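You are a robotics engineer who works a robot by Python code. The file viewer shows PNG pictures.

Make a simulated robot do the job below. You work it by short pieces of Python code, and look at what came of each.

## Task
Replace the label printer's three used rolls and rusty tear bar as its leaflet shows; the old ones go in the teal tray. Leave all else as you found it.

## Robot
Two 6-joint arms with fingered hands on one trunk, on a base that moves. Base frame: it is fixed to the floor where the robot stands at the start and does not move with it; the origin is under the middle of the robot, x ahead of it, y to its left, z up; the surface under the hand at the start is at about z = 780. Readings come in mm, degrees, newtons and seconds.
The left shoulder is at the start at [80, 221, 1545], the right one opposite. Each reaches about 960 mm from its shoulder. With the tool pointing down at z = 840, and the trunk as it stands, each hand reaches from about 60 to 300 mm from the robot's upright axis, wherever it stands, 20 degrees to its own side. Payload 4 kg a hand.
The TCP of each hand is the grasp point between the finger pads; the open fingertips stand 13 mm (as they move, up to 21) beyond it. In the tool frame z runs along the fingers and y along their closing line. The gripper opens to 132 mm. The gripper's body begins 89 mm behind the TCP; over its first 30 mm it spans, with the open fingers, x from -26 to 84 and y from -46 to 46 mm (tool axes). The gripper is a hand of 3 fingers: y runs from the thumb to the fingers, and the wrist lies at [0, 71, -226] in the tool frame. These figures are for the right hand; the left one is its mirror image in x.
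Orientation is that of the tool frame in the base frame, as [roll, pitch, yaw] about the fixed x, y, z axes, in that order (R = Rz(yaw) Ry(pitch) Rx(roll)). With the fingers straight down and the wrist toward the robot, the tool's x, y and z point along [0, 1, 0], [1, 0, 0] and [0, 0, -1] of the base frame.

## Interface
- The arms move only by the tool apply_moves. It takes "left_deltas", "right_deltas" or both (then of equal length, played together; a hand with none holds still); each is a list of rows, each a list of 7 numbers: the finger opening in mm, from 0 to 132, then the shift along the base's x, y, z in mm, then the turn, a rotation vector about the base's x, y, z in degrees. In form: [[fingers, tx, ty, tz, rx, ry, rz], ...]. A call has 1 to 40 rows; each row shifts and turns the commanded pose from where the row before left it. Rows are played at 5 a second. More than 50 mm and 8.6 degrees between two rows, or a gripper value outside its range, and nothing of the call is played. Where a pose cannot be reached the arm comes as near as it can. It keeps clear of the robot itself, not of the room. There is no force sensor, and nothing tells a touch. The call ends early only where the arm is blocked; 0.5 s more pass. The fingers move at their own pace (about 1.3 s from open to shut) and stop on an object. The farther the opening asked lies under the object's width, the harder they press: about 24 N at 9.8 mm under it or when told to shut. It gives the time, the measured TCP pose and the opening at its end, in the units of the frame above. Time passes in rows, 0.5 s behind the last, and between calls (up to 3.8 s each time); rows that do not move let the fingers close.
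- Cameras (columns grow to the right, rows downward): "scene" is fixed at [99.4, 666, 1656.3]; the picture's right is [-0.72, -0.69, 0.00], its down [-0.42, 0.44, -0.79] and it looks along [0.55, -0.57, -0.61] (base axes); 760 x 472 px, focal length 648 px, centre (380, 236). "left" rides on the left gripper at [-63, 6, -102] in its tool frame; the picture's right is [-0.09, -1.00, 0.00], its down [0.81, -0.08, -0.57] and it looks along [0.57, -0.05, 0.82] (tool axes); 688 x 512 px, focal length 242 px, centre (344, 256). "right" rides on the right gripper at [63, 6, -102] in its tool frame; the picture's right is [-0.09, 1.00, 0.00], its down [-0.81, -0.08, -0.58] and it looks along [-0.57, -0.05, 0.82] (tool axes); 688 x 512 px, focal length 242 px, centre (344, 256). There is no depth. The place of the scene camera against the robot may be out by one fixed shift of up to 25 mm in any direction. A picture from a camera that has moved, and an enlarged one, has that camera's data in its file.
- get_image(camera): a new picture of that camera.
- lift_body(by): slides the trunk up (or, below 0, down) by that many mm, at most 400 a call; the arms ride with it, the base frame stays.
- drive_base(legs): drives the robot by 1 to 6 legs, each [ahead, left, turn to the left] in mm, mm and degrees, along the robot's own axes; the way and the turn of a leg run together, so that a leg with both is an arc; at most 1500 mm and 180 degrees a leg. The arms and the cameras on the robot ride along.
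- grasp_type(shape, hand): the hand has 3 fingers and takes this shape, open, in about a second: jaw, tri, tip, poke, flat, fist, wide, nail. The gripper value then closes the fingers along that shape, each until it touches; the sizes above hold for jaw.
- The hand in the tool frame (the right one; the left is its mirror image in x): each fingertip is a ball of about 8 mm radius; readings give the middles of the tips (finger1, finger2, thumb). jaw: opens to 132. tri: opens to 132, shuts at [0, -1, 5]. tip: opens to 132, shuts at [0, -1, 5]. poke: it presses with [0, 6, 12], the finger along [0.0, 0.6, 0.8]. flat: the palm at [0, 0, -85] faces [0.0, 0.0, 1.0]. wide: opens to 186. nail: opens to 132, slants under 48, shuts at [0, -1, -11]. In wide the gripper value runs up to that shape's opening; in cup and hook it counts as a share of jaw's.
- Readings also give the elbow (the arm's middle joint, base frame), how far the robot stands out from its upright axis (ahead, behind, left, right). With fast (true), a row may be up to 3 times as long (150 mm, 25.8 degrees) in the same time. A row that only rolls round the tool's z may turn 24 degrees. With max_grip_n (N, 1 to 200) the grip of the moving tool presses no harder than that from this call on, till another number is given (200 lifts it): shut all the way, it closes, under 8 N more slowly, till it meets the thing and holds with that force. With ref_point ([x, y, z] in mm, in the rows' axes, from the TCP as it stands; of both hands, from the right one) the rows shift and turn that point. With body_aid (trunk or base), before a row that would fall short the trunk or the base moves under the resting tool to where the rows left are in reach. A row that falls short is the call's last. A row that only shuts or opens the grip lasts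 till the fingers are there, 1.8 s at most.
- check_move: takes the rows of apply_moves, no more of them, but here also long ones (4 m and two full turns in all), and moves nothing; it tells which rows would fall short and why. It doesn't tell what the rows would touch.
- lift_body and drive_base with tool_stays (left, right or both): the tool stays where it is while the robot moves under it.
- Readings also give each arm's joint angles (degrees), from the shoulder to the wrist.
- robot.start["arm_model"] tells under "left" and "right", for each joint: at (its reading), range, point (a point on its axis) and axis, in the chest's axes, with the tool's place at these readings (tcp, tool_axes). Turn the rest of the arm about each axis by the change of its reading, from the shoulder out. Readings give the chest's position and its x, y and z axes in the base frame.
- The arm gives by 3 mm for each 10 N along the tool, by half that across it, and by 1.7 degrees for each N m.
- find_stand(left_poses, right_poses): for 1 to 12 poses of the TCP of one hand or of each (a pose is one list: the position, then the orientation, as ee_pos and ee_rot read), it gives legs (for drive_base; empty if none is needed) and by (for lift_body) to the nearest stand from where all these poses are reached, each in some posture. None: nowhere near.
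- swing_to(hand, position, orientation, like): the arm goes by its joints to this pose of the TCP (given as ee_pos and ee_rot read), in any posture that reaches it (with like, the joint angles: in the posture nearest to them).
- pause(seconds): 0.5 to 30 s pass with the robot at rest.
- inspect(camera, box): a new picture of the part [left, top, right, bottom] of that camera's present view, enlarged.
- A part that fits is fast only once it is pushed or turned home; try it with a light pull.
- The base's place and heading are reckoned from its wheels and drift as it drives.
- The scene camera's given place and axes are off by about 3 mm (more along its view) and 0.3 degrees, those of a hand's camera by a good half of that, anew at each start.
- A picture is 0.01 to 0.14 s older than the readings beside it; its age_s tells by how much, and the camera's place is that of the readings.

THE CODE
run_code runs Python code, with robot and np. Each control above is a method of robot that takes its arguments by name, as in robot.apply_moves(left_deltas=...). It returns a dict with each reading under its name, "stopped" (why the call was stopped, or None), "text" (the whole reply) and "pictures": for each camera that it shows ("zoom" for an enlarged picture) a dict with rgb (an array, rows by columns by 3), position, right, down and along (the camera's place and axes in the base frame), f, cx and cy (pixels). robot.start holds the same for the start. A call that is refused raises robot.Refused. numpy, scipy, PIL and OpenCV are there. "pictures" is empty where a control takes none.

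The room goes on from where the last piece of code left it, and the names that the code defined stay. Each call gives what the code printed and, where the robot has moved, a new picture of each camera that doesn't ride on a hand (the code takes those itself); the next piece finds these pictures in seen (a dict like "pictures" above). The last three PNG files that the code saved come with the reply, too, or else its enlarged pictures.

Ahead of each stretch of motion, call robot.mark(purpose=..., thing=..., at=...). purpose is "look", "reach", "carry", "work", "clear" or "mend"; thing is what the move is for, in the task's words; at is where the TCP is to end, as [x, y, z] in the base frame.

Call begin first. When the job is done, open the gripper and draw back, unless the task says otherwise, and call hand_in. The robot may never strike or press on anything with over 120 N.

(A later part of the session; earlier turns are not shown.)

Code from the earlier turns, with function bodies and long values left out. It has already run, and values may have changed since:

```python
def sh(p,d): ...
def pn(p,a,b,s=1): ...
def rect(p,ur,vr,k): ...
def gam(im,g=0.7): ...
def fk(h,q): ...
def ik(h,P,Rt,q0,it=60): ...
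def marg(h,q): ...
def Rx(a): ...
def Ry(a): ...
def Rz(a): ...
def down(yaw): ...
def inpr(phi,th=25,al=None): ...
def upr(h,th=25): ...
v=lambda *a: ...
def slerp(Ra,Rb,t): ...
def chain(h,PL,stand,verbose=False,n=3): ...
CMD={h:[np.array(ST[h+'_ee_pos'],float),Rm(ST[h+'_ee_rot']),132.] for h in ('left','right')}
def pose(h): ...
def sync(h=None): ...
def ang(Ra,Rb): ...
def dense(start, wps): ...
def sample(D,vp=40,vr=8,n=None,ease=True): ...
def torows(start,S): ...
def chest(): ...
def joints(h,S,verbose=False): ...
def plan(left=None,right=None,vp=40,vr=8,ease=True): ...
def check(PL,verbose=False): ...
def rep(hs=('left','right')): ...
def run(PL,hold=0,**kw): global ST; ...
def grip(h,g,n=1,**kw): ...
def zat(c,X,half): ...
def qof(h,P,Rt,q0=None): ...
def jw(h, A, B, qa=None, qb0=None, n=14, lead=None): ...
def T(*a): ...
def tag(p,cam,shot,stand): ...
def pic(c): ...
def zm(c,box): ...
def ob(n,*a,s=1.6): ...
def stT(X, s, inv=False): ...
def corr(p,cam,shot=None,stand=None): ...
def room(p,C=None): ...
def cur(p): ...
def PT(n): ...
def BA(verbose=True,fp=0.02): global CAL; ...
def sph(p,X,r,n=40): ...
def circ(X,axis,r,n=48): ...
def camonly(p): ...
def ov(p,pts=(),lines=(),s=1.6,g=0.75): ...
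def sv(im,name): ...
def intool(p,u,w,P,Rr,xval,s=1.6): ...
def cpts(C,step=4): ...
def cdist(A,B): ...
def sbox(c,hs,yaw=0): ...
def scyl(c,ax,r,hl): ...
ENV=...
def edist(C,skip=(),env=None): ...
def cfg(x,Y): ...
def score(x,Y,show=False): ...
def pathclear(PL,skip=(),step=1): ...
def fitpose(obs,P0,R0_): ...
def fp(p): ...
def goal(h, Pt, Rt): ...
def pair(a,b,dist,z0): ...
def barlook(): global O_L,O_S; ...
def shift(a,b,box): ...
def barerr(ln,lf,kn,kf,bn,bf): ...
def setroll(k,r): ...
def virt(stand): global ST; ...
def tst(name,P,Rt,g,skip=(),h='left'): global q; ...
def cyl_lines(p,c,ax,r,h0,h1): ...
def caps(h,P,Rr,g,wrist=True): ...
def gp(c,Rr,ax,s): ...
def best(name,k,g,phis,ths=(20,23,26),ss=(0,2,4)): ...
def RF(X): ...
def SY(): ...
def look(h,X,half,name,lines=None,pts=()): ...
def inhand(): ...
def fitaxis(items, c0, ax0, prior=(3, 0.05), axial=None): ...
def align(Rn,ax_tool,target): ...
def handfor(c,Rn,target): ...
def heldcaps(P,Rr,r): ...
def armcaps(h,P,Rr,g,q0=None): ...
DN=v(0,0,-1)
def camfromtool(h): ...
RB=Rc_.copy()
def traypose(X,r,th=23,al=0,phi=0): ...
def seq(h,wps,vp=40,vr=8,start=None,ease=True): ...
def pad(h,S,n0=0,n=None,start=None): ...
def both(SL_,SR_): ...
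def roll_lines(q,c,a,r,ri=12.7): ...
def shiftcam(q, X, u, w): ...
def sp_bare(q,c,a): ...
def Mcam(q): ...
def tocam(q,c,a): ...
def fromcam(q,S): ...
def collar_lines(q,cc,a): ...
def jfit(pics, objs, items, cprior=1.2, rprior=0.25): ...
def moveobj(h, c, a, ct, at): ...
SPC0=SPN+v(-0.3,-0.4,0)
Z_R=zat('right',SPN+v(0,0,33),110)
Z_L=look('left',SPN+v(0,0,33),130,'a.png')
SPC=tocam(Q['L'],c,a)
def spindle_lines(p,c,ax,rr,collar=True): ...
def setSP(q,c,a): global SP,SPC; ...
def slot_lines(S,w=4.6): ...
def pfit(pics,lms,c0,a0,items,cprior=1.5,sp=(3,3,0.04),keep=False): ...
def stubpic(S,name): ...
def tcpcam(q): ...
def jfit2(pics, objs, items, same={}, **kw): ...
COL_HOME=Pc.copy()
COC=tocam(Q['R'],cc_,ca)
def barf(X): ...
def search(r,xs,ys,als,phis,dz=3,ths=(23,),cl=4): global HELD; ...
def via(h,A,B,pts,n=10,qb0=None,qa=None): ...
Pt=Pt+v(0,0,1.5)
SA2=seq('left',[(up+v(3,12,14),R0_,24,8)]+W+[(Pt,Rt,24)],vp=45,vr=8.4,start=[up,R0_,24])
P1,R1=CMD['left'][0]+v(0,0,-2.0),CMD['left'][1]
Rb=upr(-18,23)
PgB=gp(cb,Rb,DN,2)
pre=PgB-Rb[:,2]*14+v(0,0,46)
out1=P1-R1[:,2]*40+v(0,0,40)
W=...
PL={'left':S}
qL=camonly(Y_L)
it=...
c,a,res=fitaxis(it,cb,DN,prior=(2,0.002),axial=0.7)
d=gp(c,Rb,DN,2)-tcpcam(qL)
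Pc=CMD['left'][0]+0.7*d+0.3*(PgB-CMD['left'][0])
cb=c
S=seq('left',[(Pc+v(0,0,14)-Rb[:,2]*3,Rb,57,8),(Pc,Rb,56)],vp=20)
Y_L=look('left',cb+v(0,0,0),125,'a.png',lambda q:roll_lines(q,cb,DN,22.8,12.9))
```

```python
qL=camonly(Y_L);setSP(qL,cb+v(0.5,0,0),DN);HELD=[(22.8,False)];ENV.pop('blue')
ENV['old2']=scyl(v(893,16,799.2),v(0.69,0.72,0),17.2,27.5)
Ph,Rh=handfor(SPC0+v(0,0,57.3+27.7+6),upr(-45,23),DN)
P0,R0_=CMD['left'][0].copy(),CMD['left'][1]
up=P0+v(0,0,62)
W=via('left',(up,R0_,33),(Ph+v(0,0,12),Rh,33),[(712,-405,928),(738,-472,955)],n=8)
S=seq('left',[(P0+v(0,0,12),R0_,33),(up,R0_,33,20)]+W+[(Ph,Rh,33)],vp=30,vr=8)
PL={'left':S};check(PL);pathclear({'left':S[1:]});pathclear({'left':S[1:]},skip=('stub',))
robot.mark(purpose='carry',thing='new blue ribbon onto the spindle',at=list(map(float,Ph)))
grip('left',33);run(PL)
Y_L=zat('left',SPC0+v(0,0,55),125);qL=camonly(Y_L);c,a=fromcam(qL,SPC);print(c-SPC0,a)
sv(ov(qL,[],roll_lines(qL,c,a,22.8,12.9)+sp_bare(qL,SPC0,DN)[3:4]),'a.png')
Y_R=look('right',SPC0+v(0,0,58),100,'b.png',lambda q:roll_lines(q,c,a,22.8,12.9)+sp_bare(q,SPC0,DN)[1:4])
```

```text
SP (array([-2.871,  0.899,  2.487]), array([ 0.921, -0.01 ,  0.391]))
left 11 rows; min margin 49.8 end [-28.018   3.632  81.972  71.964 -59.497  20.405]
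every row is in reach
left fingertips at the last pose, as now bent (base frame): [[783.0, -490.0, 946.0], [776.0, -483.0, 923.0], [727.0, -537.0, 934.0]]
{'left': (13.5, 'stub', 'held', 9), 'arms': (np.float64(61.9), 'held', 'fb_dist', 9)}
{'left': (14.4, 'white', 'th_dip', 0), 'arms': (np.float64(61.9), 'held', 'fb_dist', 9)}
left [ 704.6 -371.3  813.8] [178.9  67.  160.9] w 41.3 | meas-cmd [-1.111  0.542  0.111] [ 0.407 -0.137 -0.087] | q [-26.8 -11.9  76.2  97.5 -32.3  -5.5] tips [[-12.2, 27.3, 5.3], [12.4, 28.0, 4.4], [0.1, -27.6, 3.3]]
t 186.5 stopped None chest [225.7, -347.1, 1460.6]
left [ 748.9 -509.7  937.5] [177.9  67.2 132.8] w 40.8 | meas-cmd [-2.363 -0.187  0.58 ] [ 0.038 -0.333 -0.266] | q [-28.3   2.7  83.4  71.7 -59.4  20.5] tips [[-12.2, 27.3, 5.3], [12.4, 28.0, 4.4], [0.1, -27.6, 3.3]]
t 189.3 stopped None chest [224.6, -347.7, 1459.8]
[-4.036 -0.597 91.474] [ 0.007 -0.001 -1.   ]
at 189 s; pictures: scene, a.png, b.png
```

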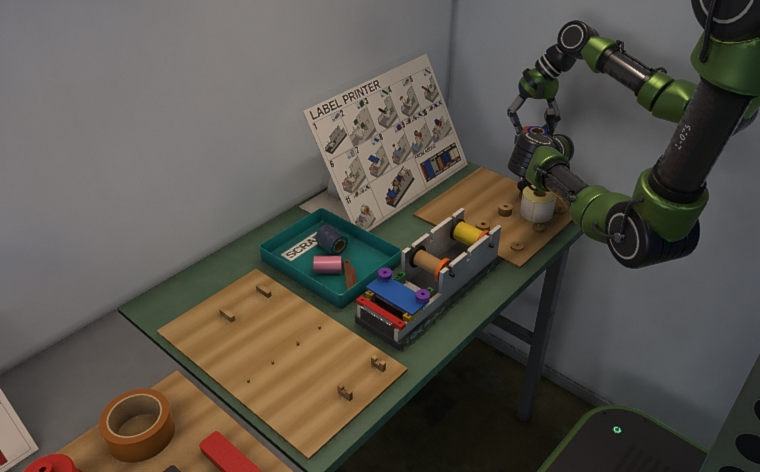

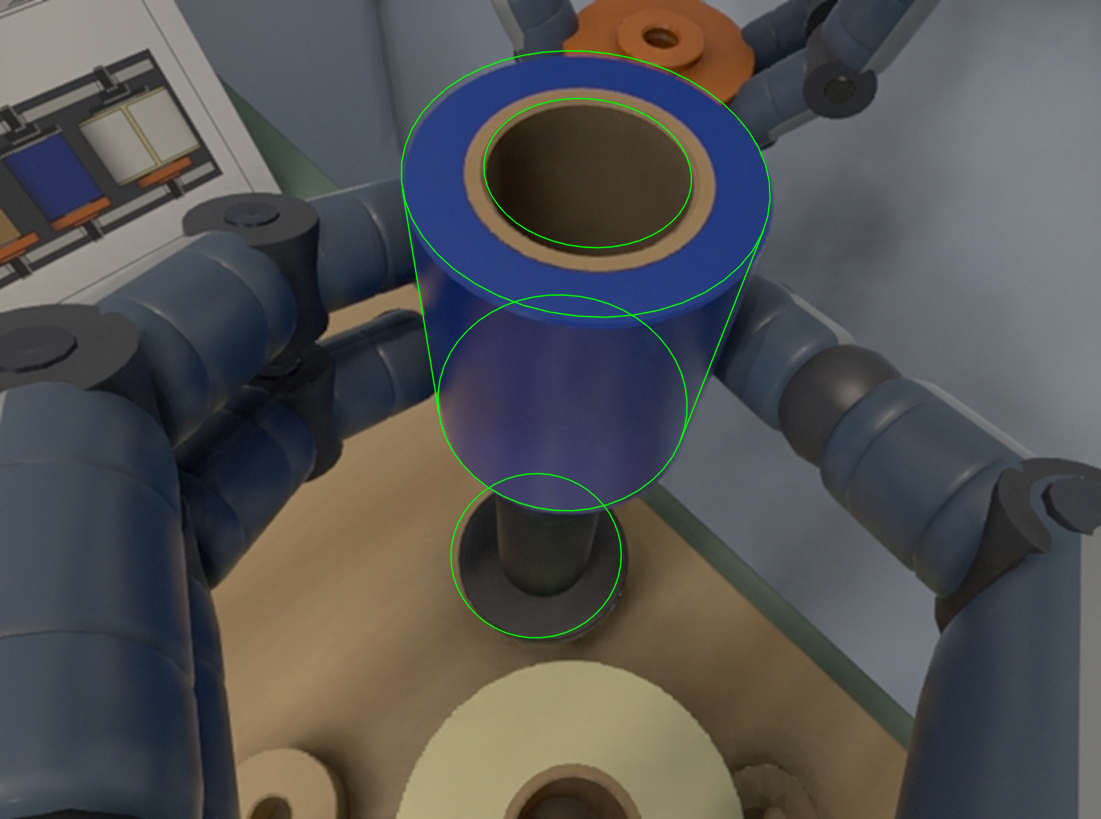

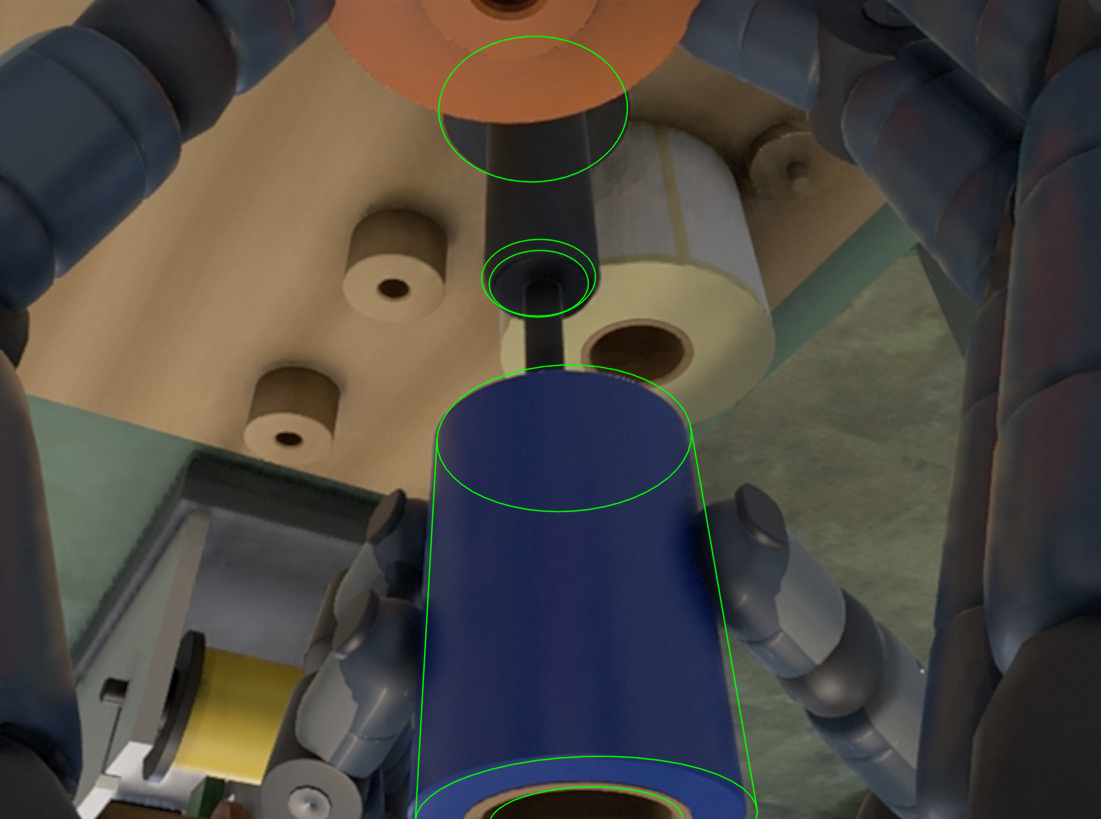

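```python
pics={'L':camonly(Y_L),'R':camonly(Y_R)}
it=[('L',0,402,175,'circ',-27.3,22.8),('L',0,773,197,'circ',-27.3,22.8),('L',0,585,54,'circ',-27.5,22.6),('L',0,600,324,'circ',-27.1,22.8),('L',0,463,172,'circ',-27.7,15.3),('L',0,717,187,'circ',-27.7,15.3),('L',0,595,272,'circ',-27.7,15.3),('L',0,585,87,'circ',-27.7,15.3),('L',0,565,515,'circ',27.2,22.8),('L',0,440,420,'sil',20,22.8),('L',0,689,420,'sil',20,22.8),
('L',1,458,560,'circ',27.8,23.9),('L',1,629,560,'circ',27.8,23.9),('L',1,543,640,'circ',27.8,23.9),('L',1,545,597,'circ',27.8,11.9),('L',1,496,520,'sil',0,11.9),('L',1,598,520,'sil',0,11.9),
('R',0,560,370,'circ',27.2,22.8),('R',0,437,440,'sil',27,22.8),('R',0,690,440,'sil',27,22.8),('R',0,414,790,'sil',-25,22.8),('R',0,742,790,'sil',-25,22.8),('R',0,590,759,'circ',-27.1,22.8),
('R',1,485,282,'circ',-27,11.9),('R',1,600,282,'circ',-27,11.9),('R',1,543,320,'circ',-27,11.9),('R',1,526,360,'sil',-48,4),('R',1,565,360,'sil',-48,4),('R',1,543,277,'circ',-28.5,4),('R',1,441,112,'circ',27.8,23.9),('R',1,487,130,'sil',20,11.9),('R',1,586,130,'sil',20,11.9)]
O_,Q=jfit(pics,[(c,a,3,3,0.06),(SPC0,DN,1.2,0.5,0.005)],it)
(c,a),(sc,sa)=O_;print('roll',c-sc,a,'bottom',c+a*27.7-sc);print('spindle',sc-SPC0,sa)
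sv(ov(Q['L'],[],roll_lines(Q['L'],c,a,22.8,15.3)+sp_bare(Q['L'],sc,sa)[3:]),'a.png');sv(ov(Q['R'],[],roll_lines(Q['R'],c,a,22.8,15.3)+sp_bare(Q['R'],sc,sa)),'b.png')
```

```text
res [-1. -1. -0. -2.  1.  3.  3.  1.  1.  1. -4. -1.  1. -1.  1.  2.  4.  3. -2.  1. -1. -4. -1.  1.  0. -0. -1. -1. -1.  1.  2.  1.] cam shifts [ 1.1  0.3 -0.9  0.  -0.2 -0.6]
roll [-3.069  0.589 90.995] [ 0.007 -0.007 -1.   ] bottom [-2.886  0.398 63.297]
spindle [-0.989 -0.29   0.248] [ 0.    -0.001 -1.   ]
at 189 s; pictures: a.png, b.png
```

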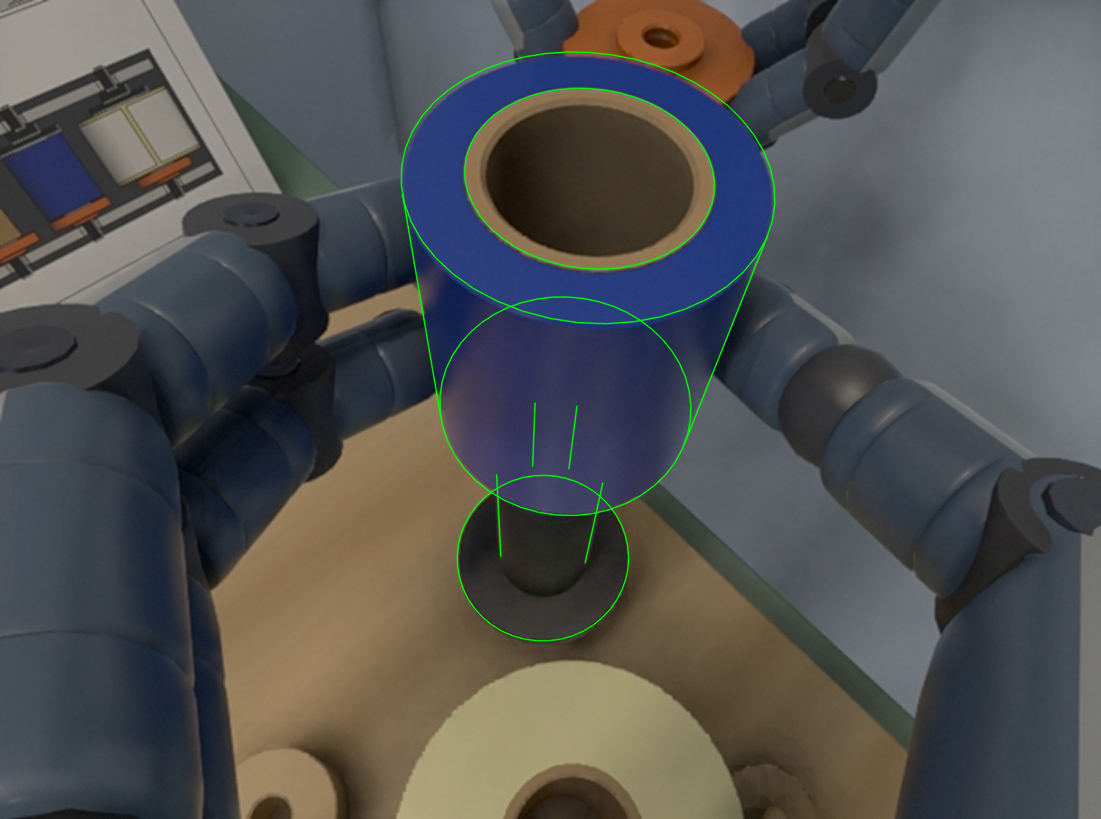

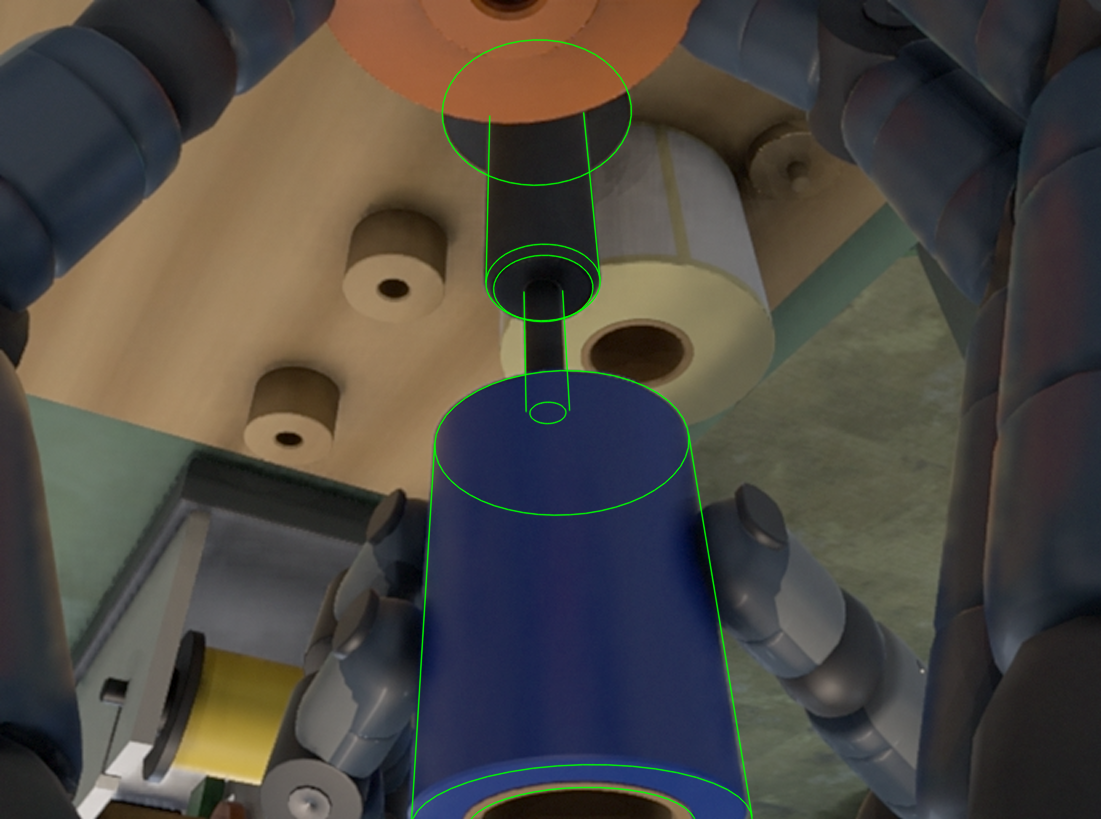

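```python
setSP(Q['L'],c,a);SHR=Q['R']['position']-pics['R']['position'];scB=sc.copy()
Pc,Rc_=moveobj('left',c,a,sc+v(0,0,27.7+28.5+3),DN);print(Pc-CMD['left'][0])
S=seq('left',[(Pc+v(0,0,24),Rc_,33,4),(Pc,Rc_,33)],vp=13,vr=3)
robot.mark(purpose='carry',thing='new blue ribbon onto the spindle',at=list(map(float,Pc)))
run({'left':S})
Y_L=zat('left',SPC0+v(0,0,40),125);qL=camonly(Y_L);c,a=fromcam(qL,SPC);print(c-sc,a)
sv(ov(qL,[],roll_lines(qL,c,a,22.8,12.9)+sp_bare(qL,sc,DN)[:1]+sp_bare(qL,sc,DN)[3:4]),'a.png')
Y_R=look('right',SPC0+v(0,0,45),100,'b.png',lambda q:roll_lines(q,c,a,22.8,12.9)+sp_bare(q,sc,DN)[3:4])
```

```text
SP (array([-3.218,  0.731,  1.255]), array([ 0.918, -0.014,  0.396]))
[  3.06   -0.579 -31.778]
left [ 754.3 -508.5  904.7] [178.1  66.6 133.1] w 40.8 | meas-cmd [-0.023  1.592 -0.443] [ 0.029 -0.242 -0.153] | q [-27.8   4.6  76.   74.5 -58.4  14.8] tips [[-12.2, 27.3, 5.3], [12.4, 28.0, 4.4], [0.1, -27.6, 3.3]]
t 190.3 stopped None chest [224.8, -347.9, 1459.8]
[ 3.398  1.29  59.417] [-0. -0. -1.]
at 190 s; pictures: scene, a.png, b.png
```

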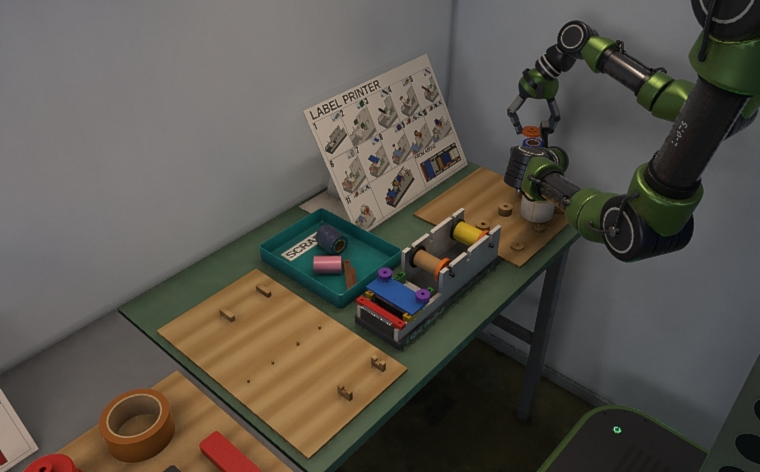

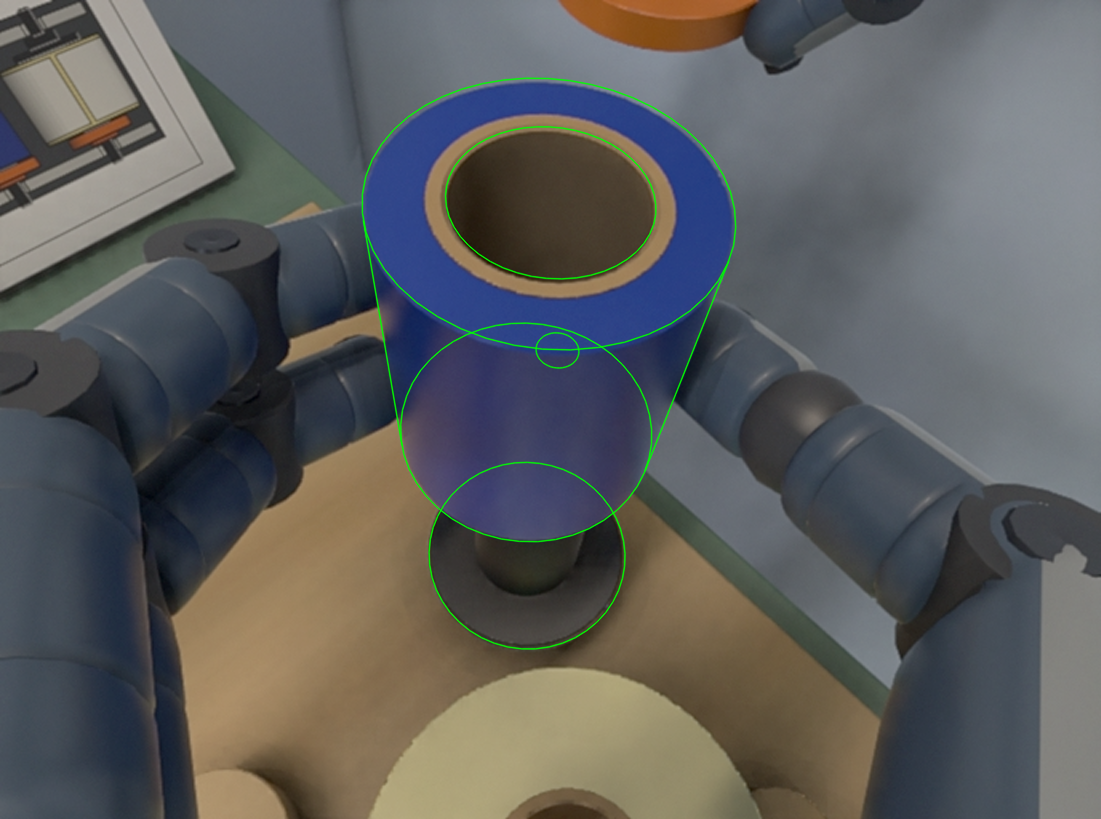

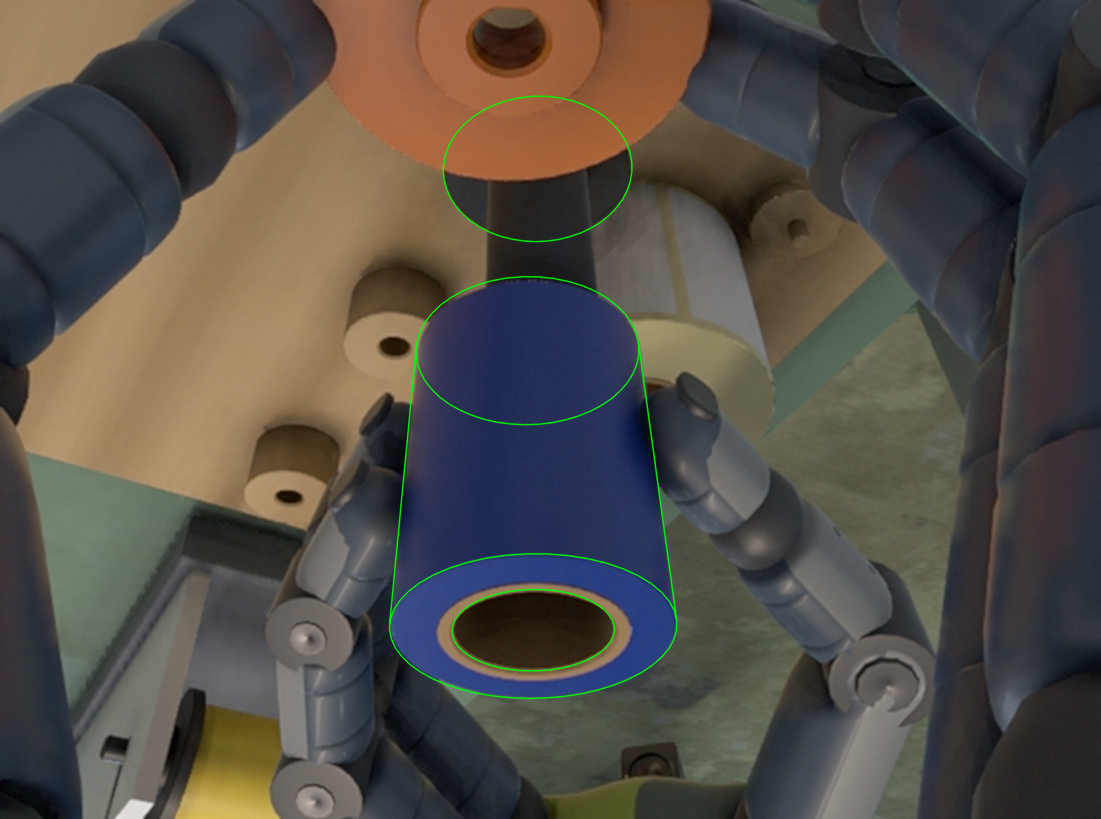

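```python
Pc=CMD['left'][0]+v(-3.0,-1.2,-1.5);Rc_=CMD['left'][1]
robot.mark(purpose='carry',thing='new blue ribbon onto the spindle',at=list(map(float,Pc)))
run({'left':[[Pc,Rc_,33]]})
Y_L=zat('left',SPC0+v(0,0,40),125);qL=camonly(Y_L);c,a=fromcam(qL,SPC);print(c-sc,a)
sv(ov(qL,[],roll_lines(qL,c,a,22.8,12.9)+sp_bare(qL,sc,DN)[3:4]),'a.png')
Y_R=look('right',SPC0+v(0,0,45),100,'b.png',lambda q:roll_lines(q,c,a,22.8,12.9)+sp_bare(q,sc,DN)[3:4]+cyl_lines(q,sc,DN,11.9,-27,27))
```

```text
left [ 752.3 -509.8  903.5] [178.1  66.6 133.1] w 40.8 | meas-cmd [ 0.977  1.492 -0.143] [ 0.029 -0.242 -0.153] | q [-28.1   4.4  76.   74.5 -58.1  14.8] tips [[-12.2, 27.3, 5.3], [12.4, 28.0, 4.4], [0.1, -27.6, 3.3]]
t 190.9 stopped None chest [224.8, -347.9, 1459.8]
[ 0.466  1.57  58.291] [-0.001 -0.    -1.   ]
at 191 s; pictures: scene, a.png, b.png
```

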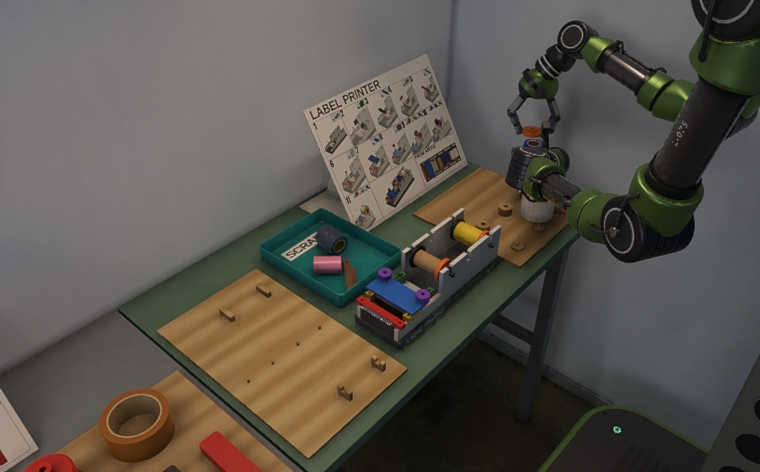

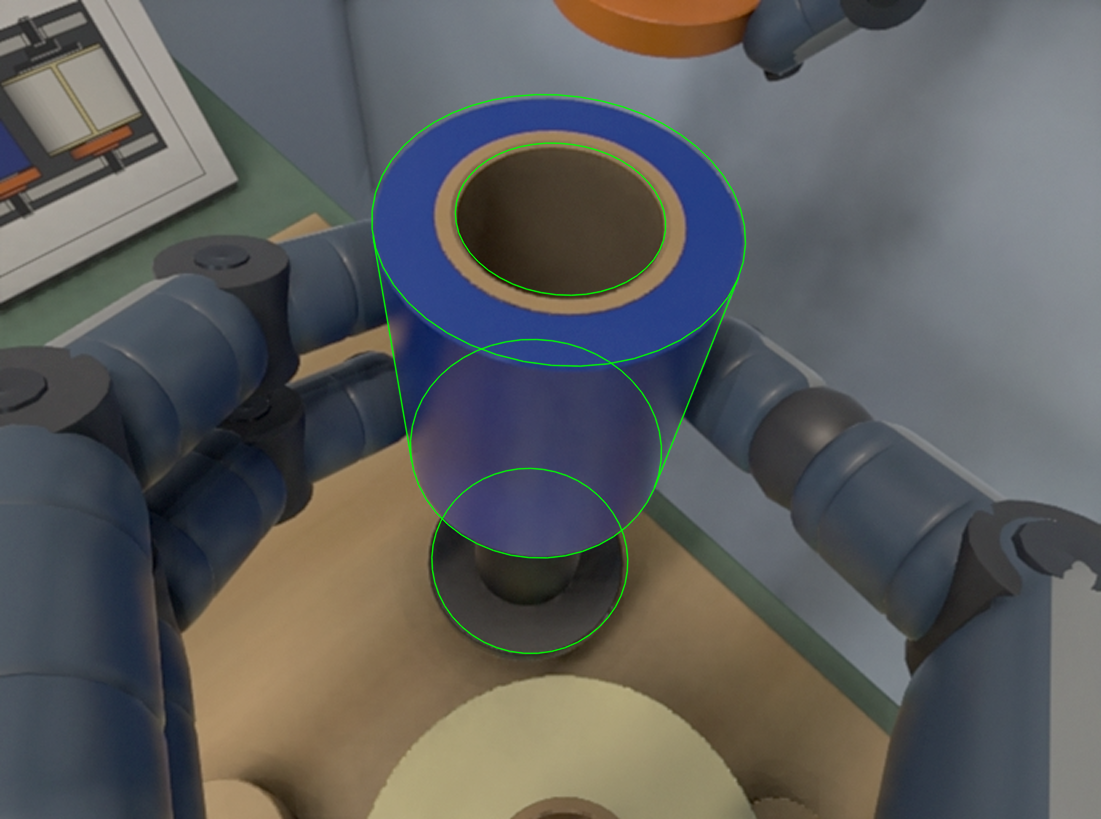

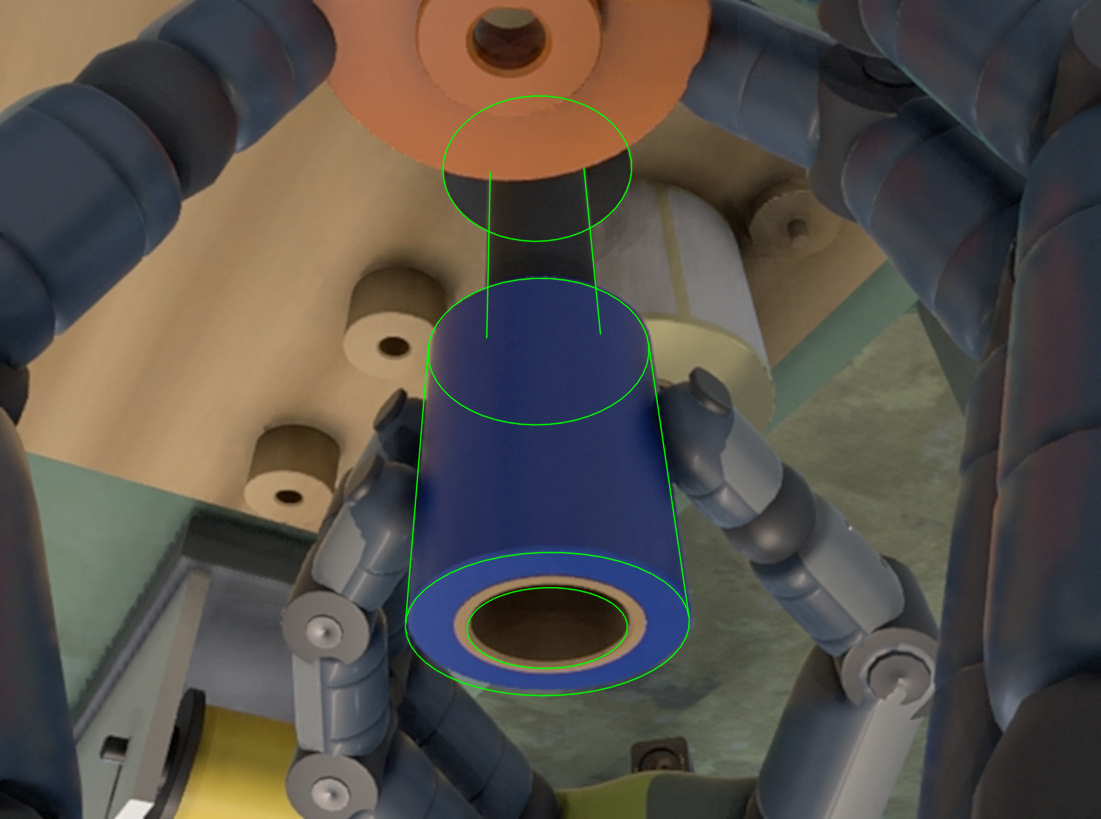

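```python
Pc=CMD['left'][0]+v(-0.6,-0.5,0);Rc_=CMD['left'][1]
S=[[Pc+v(0,0,-z),Rc_,33] for z in (2,5,10,19,31,43,53,57.5)]
robot.mark(purpose='carry',thing='new blue ribbon onto the spindle',at=list(map(float,S[-1][0])))
run({'left':S})
Y_L=zat('left',SPC0+v(0,0,20),125);qL=camonly(Y_L);c,a=fromcam(qL,SPC);print(c-sc,a)
sv(ov(qL,[],roll_lines(qL,c,a,22.8,12.9)+sp_bare(qL,sc,DN)[:1]),'a.png')
Y_R=look('right',SPC0+v(0,0,30),65,'b.png',lambda q:sp_bare(q,sc,DN)[:1]+sp_bare(q,sc,DN)[3:4])
```

```text
left [ 751.5 -510.8  846. ] [178.2  66.7 133.1] w 40.8 | meas-cmd [ 0.777  0.992 -0.143] [-0.072 -0.281 -0.244] | q [-28.4   8.2  60.8  82.  -55.5   1.3] tips [[-12.2, 27.3, 5.3], [12.4, 28.0, 4.4], [0.1, -27.6, 3.3]]
t 192.9 stopped None chest [225.0, -347.9, 1459.8]
[-1.621 -1.439  0.716] [-0.001 -0.001 -1.   ]
at 193 s; pictures: scene, a.png, b.png
```

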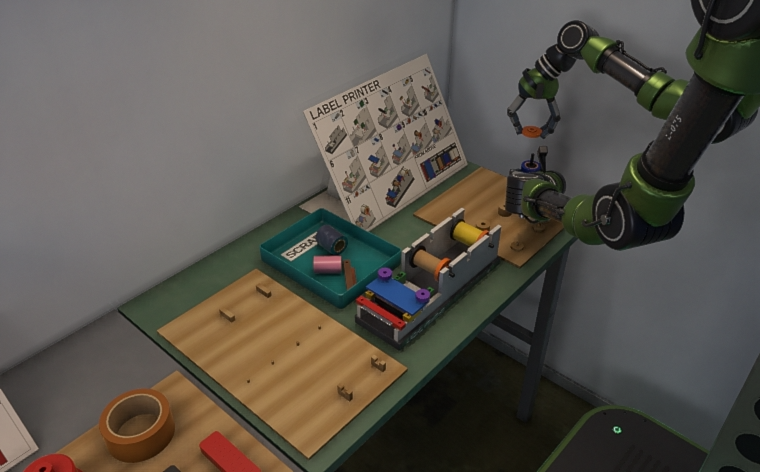

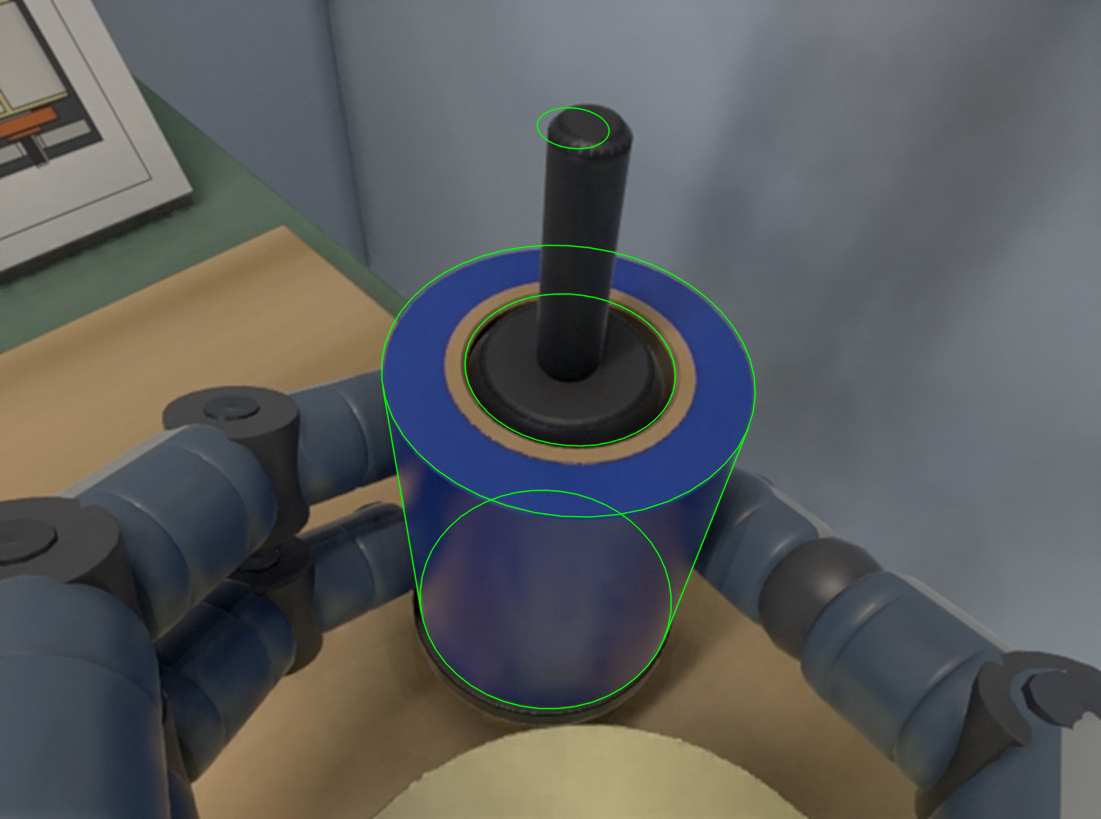

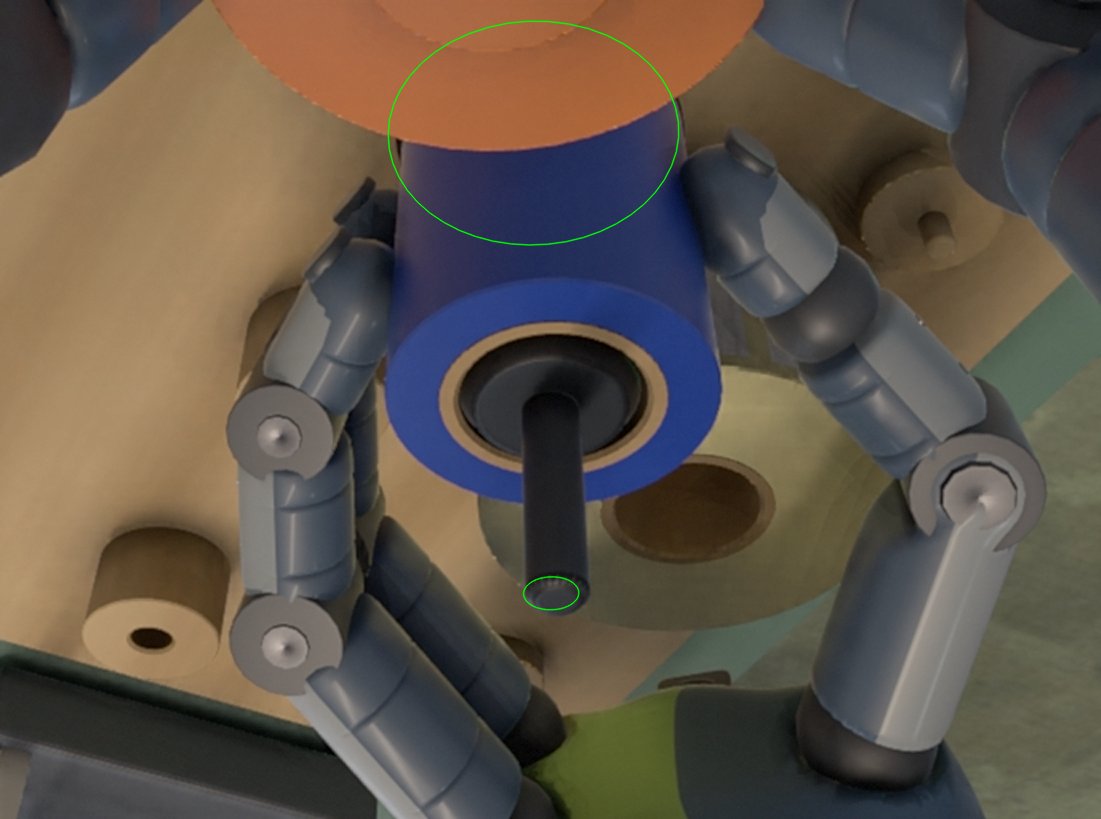

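```python
pics={'L':camonly(Y_L),'R':camonly(Y_R)}
it=[('L',0,382,372,'circ',-27.3,22.8),('L',0,754,390,'circ',-27.3,22.8),('L',0,578,517,'circ',-27.1,22.8),('L',0,445,365,'circ',-27.7,15.3),('L',0,697,380,'circ',-27.7,15.3),('L',0,575,464,'circ',-27.7,15.3),('L',0,548,710,'circ',27.2,22.8),
('L',1,590,123,'pt',-57.3,0),('L',1,546,160,'sil',-54,4),('L',1,631,165,'sil',-54,4),('L',1,538,350,'sil',-30,4),('L',1,604,355,'sil',-30,4),('L',1,569,381,'circ',-28.5,4),('L',1,545,715,'circ',27.8,23.9),('L',1,414,610,'circ',27.8,23.9),
('R',0,386,390,'circ',-27.3,22.8),('R',0,722,390,'circ',-27.3,22.8),('R',0,553,280,'circ',-27.1,22.8),('R',0,440,397,'circ',-27.7,15.3),('R',0,668,397,'circ',-27.7,15.3),('R',0,553,321,'circ',-27.7,15.3),
('R',1,558,597,'pt',-57.3,0),('R',1,526,570,'sil',-54,4),('R',1,588,570,'sil',-54,4),('R',1,523,420,'sil',-30,4),('R',1,580,420,'sil',-30,4),('R',1,551,392,'circ',-28.5,4),('R',1,684,120,'circ',27.8,23.9),('R',1,397,150,'circ',27.8,23.9)]
O_,Q=jfit(pics,[(c,a,3,3,0.02),(sc,DN,1.5,0.5,0.03)],it)
(c,a),(sc,sa)=O_;tip=sc-sa*57.3;print('roll',c-SPC0,a,'spindle',sc-SPC0,sa,'tip',tip-SPC0)
SPL=tocam(Q['L'],sc,sa);RLL=tocam(Q['L'],c,a)
cc_,ca=fromcam(Q['R'],COC);print('collar',cc_-SPC0,ca)
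Pc,Rc_=moveobj('right',cc_,ca,tip+v(0,0,3.75+5),sa);print(Pc,Pc-COL_HOME)
SB=seq('right',[(Pc+v(0,0,10)+RB[:,0]*50,Rc_,30,20),(Pc+v(0,0,10)+RB[:,0]*2,Rc_,30,6),(Pc,Rc_,30)],vp=24)
check({'right':SB});pathclear({'right':SB})
robot.mark(purpose='carry',thing='orange collar back onto the spindle',at=list(map(float,Pc)))
run({'right':SB})
def collarpics(z=55):
    global Z_L,Z_R,Z_R2
    Z_L=zat('left',SPC0+v(0,0,z),120);qL=camonly(Z_L);s_,a_=fromcam(qL,SPL);sv(ov(qL,[],[circ(s_-a_*57.3,a_,3)]),'a.png')
    Z_R=zat('right',SPC0+v(0,0,z-4),85);qR=camonly(Z_R);c_,b_=fromcam(qR,COC);sv(ov(qR,[],[circ(c_-b_*6.75,b_,5.2)],g=0.6),'b.png')
    Z_R2=zat('right',c_,22);sv(ov(Z_R2,g=0.5),'c.png');print('collar by readings',c_+b_*3.75-(s_-a_*57.3),b_)
collarpics()
```

```text
res [ 1. -1. -2.  1.  2.  2.  0.  2. -1.  0.  1. -2.  1. -2.  0. -0. -0.  0. -1.  1.  1.  3.  0.  1. -2. -2. -2. -1. -3. -1.  0.] cam shifts [ 0.3  0.9 -0.5  0.3 -0.7 -0. ]
roll [-2.551 -0.864  0.253] [-0.009  0.005 -1.   ] spindle [-2.122 -0.787  0.357] [-0.004 -0.002 -1.   ] tip [-1.879 -0.655 57.656]
collar [ 54.183 -84.285  61.563] [ 0.014  0.021 -1.   ]
[ 755.595 -510.251  917.516] [ 1.225  1.707 32.816]
right 7 rows; min margin 23.9 end [ -3.228   3.804 101.944  19.513 -72.641 147.956]
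every row is in reach
right fingertips at the last pose, as now bent (base frame): [[740.0, -536.0, 915.0], [725.0, -517.0, 914.0], [778.0, -495.0, 915.0]]
{'right': (13.8, 'stub', 'th_dist', 6), 'arms': (np.float64(28.9), 'held', 'th_dist', 6)}
right [ 753.9 -512.3  917.4] [178.7  -0.3 -54.8] w 41.2 | meas-cmd [-1.695 -2.049 -0.116] [ 0.345 -0.16   0.292] | q [ -2.8   2.8 103.3  20.1 -72.9 147.5] tips [[12.3, 26.9, 3.6], [-11.8, 28.1, 5.2], [0.0, -27.8, 2.9]]
t 194.7 stopped None chest [224.1, -347.7, 1459.8]
collar by readings [-0.757 -0.179  3.946] [ 0.001 -0.002 -1.   ]
at 195 s; pictures: scene, a.png, b.png, c.png
```

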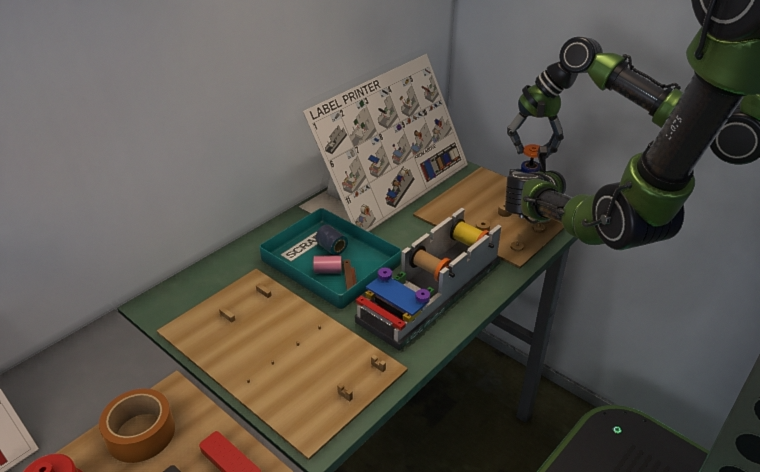

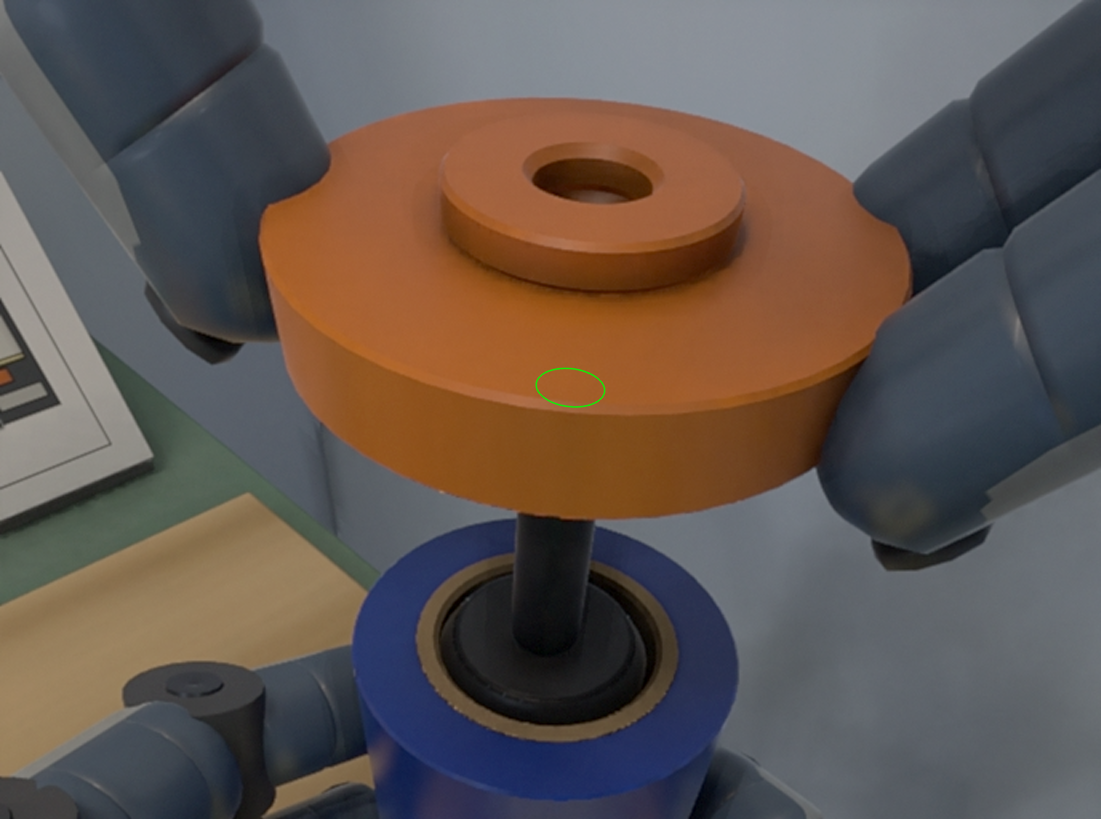

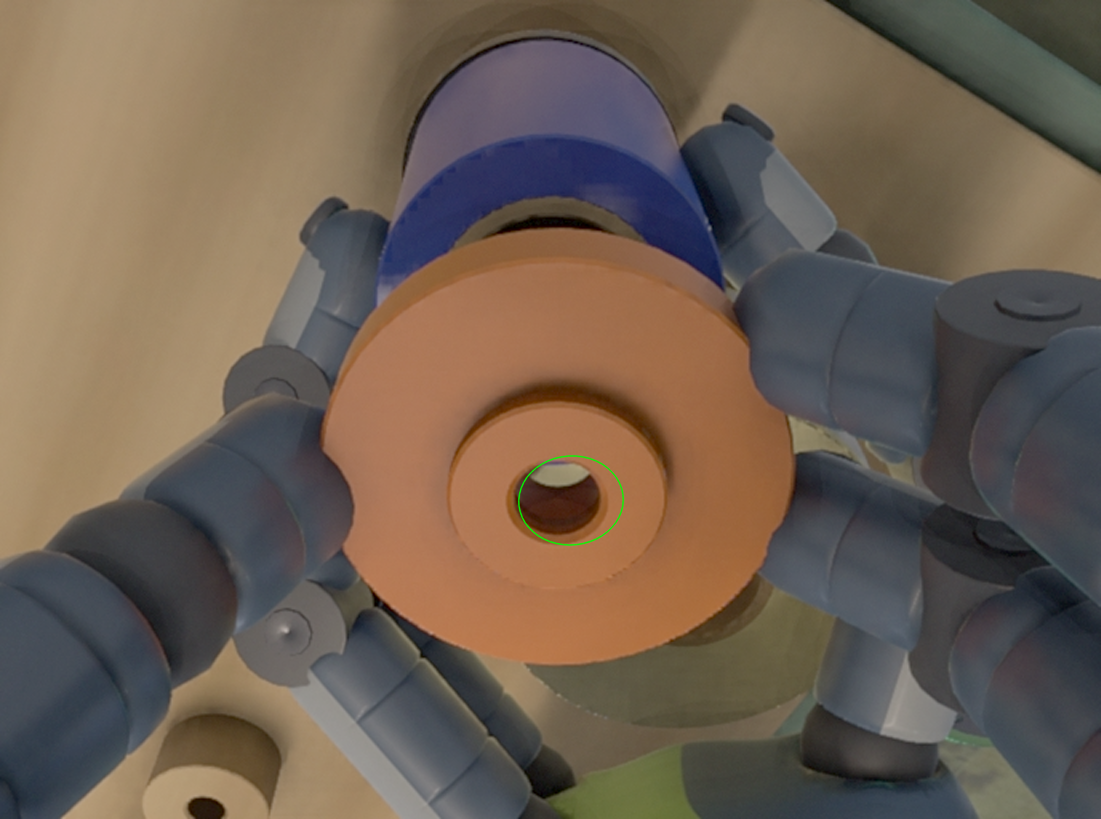

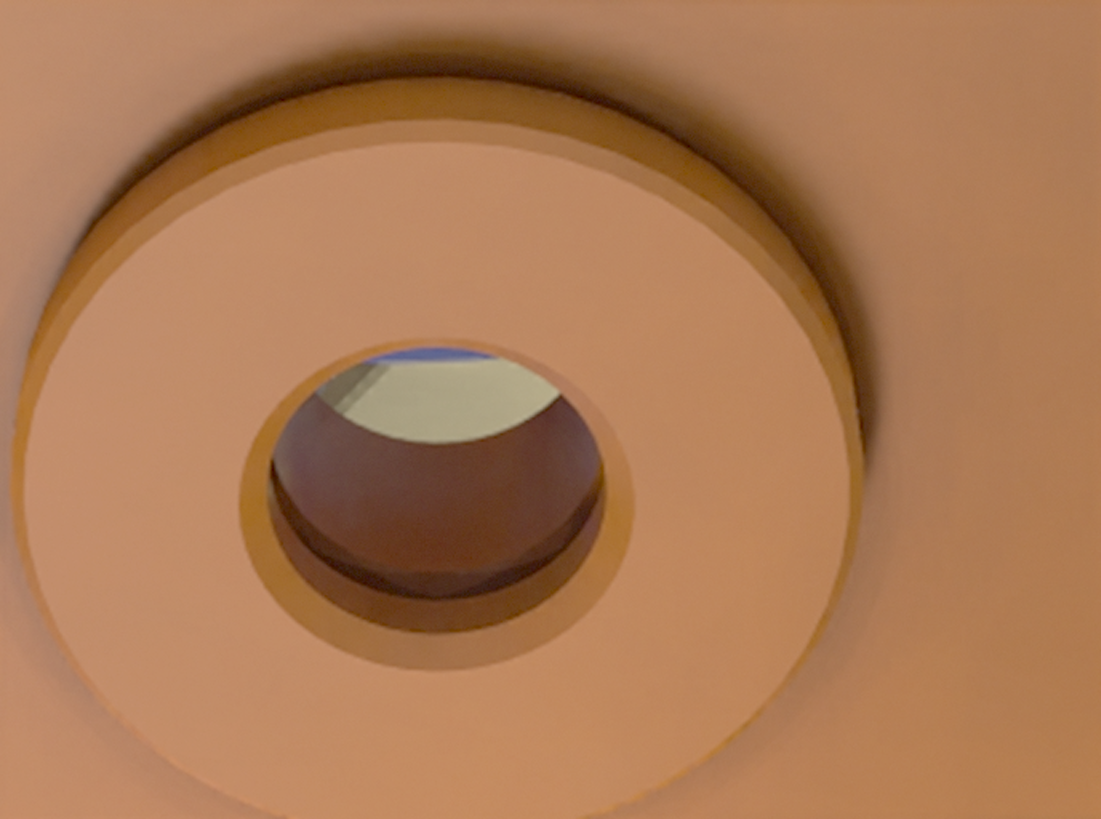

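```python
def collarfit(itL,itR,extra=[]):
    global COC
    pics={'L':camonly(Z_L),'R':camonly(Z_R),'R2':camonly(Z_R2)}
    s_,a_=fromcam(pics['L'],SPL);r_,b_=fromcam(pics['L'],RLL);c_,d_=fromcam(pics['R'],COC)
    O_,Q=jfit2(pics,[(c_,d_,3,3,0.04),(r_,b_,0.05,0.05,0.001),(s_,a_,0.05,0.05,0.001)],itL+itR+extra,same={'R2':'R'},cprior=1.5)
    (c_,d_),_,(s_,a_)=O_;COC=tocam(Q['R'],c_,d_);tip=s_-a_*57.3
    print('hole minus tip',(c_+d_*3.75-tip).round(2),'axes',d_,a_);return c_,d_,tip,a_,Q
itL=[('L',0,259,238,'circ',-3.3,24),('L',0,913,275,'circ',-3.3,24),('L',0,610,415,'circ',-3.3,24),('L',0,560,97,'circ',-3.75,23.6),('L',0,620,518,'circ',3.3,24),('L',0,594,174,'pt',-6.75,0),('L',0,441,185,'circ',-6.4,11),('L',0,746,205,'circ',-6.4,11),('L',0,600,252,'circ',-6.4,11),
('L',2,517,525,'sil',-44,4),('L',2,594,530,'sil',-44,4),('L',2,548,656,'circ',-28.5,4),('L',1,352,645,'circ',-27.3,22.8),('L',1,739,675,'circ',-27.3,22.8),('L',1,555,799,'circ',-27.1,22.8),('L',1,416,635,'circ',-27.7,15.3),('L',1,679,655,'circ',-27.7,15.3),('L',1,550,742,'circ',-27.7,15.3)]
itR=[('R',0,321,435,'circ',-3.3,24),('R',0,795,460,'circ',-3.3,24),('R',0,560,665,'circ',-3.3,24),('R',0,560,228,'circ',3.75,24),('R',0,557,500,'pt',-6.75,0),('R',0,448,490,'circ',-6.4,11),('R',0,666,490,'circ',-6.4,11),
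('R',1,550,134,'circ',-27.1,22.8),('R',1,553,198,'circ',-27.7,15.3),('R',1,545,40,'circ',27.2,22.8),('R',1,378,290,'sil',-27,22.8),('R',1,720,280,'sil',-27,22.8),('R',2,545,31,'circ',32.6,23.9),('R2',1,435,361,'circ',-27.1,22.8)]
cc_,ca,tip,sa,Q=collarfit(itL,itR)
```

```text
res [-1. -0. -2.  1.  4.  0. -2.  0. -1. -0. -0. -1. -1. -0. -0. -0.  1.  2.  3.  0.  1.  1. -0.  0.  1. -1. -2.  0.  0.  7. -6. -6. -1. -0.] cam shifts [-0.1  0.  -0.1 -1.  -0.1  1. ]
hole minus tip [-0.77  0.17  4.98] axes [-0.013 -0.02  -1.   ] [-0.005 -0.002 -1.   ]
at 195 s; pictures: none, as the robot has not moved
```

```python
Pc=CMD['right'][0]+v(0.7,-0.15,-4.2);Rc_=CMD['right'][1]
robot.mark(purpose='carry',thing='orange collar back onto the spindle',at=list(map(float,Pc)))
run({'right':[[Pc,Rc_,30]]});collarpics()
```

```text
right [ 754.9 -512.1  914.3] [178.7  -0.3 -54.8] w 41.2 | meas-cmd [-1.395 -1.699  0.984] [ 0.345 -0.16   0.292] | q [ -2.8   2.9 102.7  20.2 -72.4 147.2] tips [[12.3, 26.9, 3.6], [-11.8, 28.1, 5.2], [0.0, -27.8, 2.9]]
t 195.3 stopped None chest [224.2, -347.6, 1459.8]
collar by readings [2.564 1.786 0.645] [-0.012 -0.019 -1.   ]
at 195 s; pictures: scene, a.png, b.png, c.png
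```

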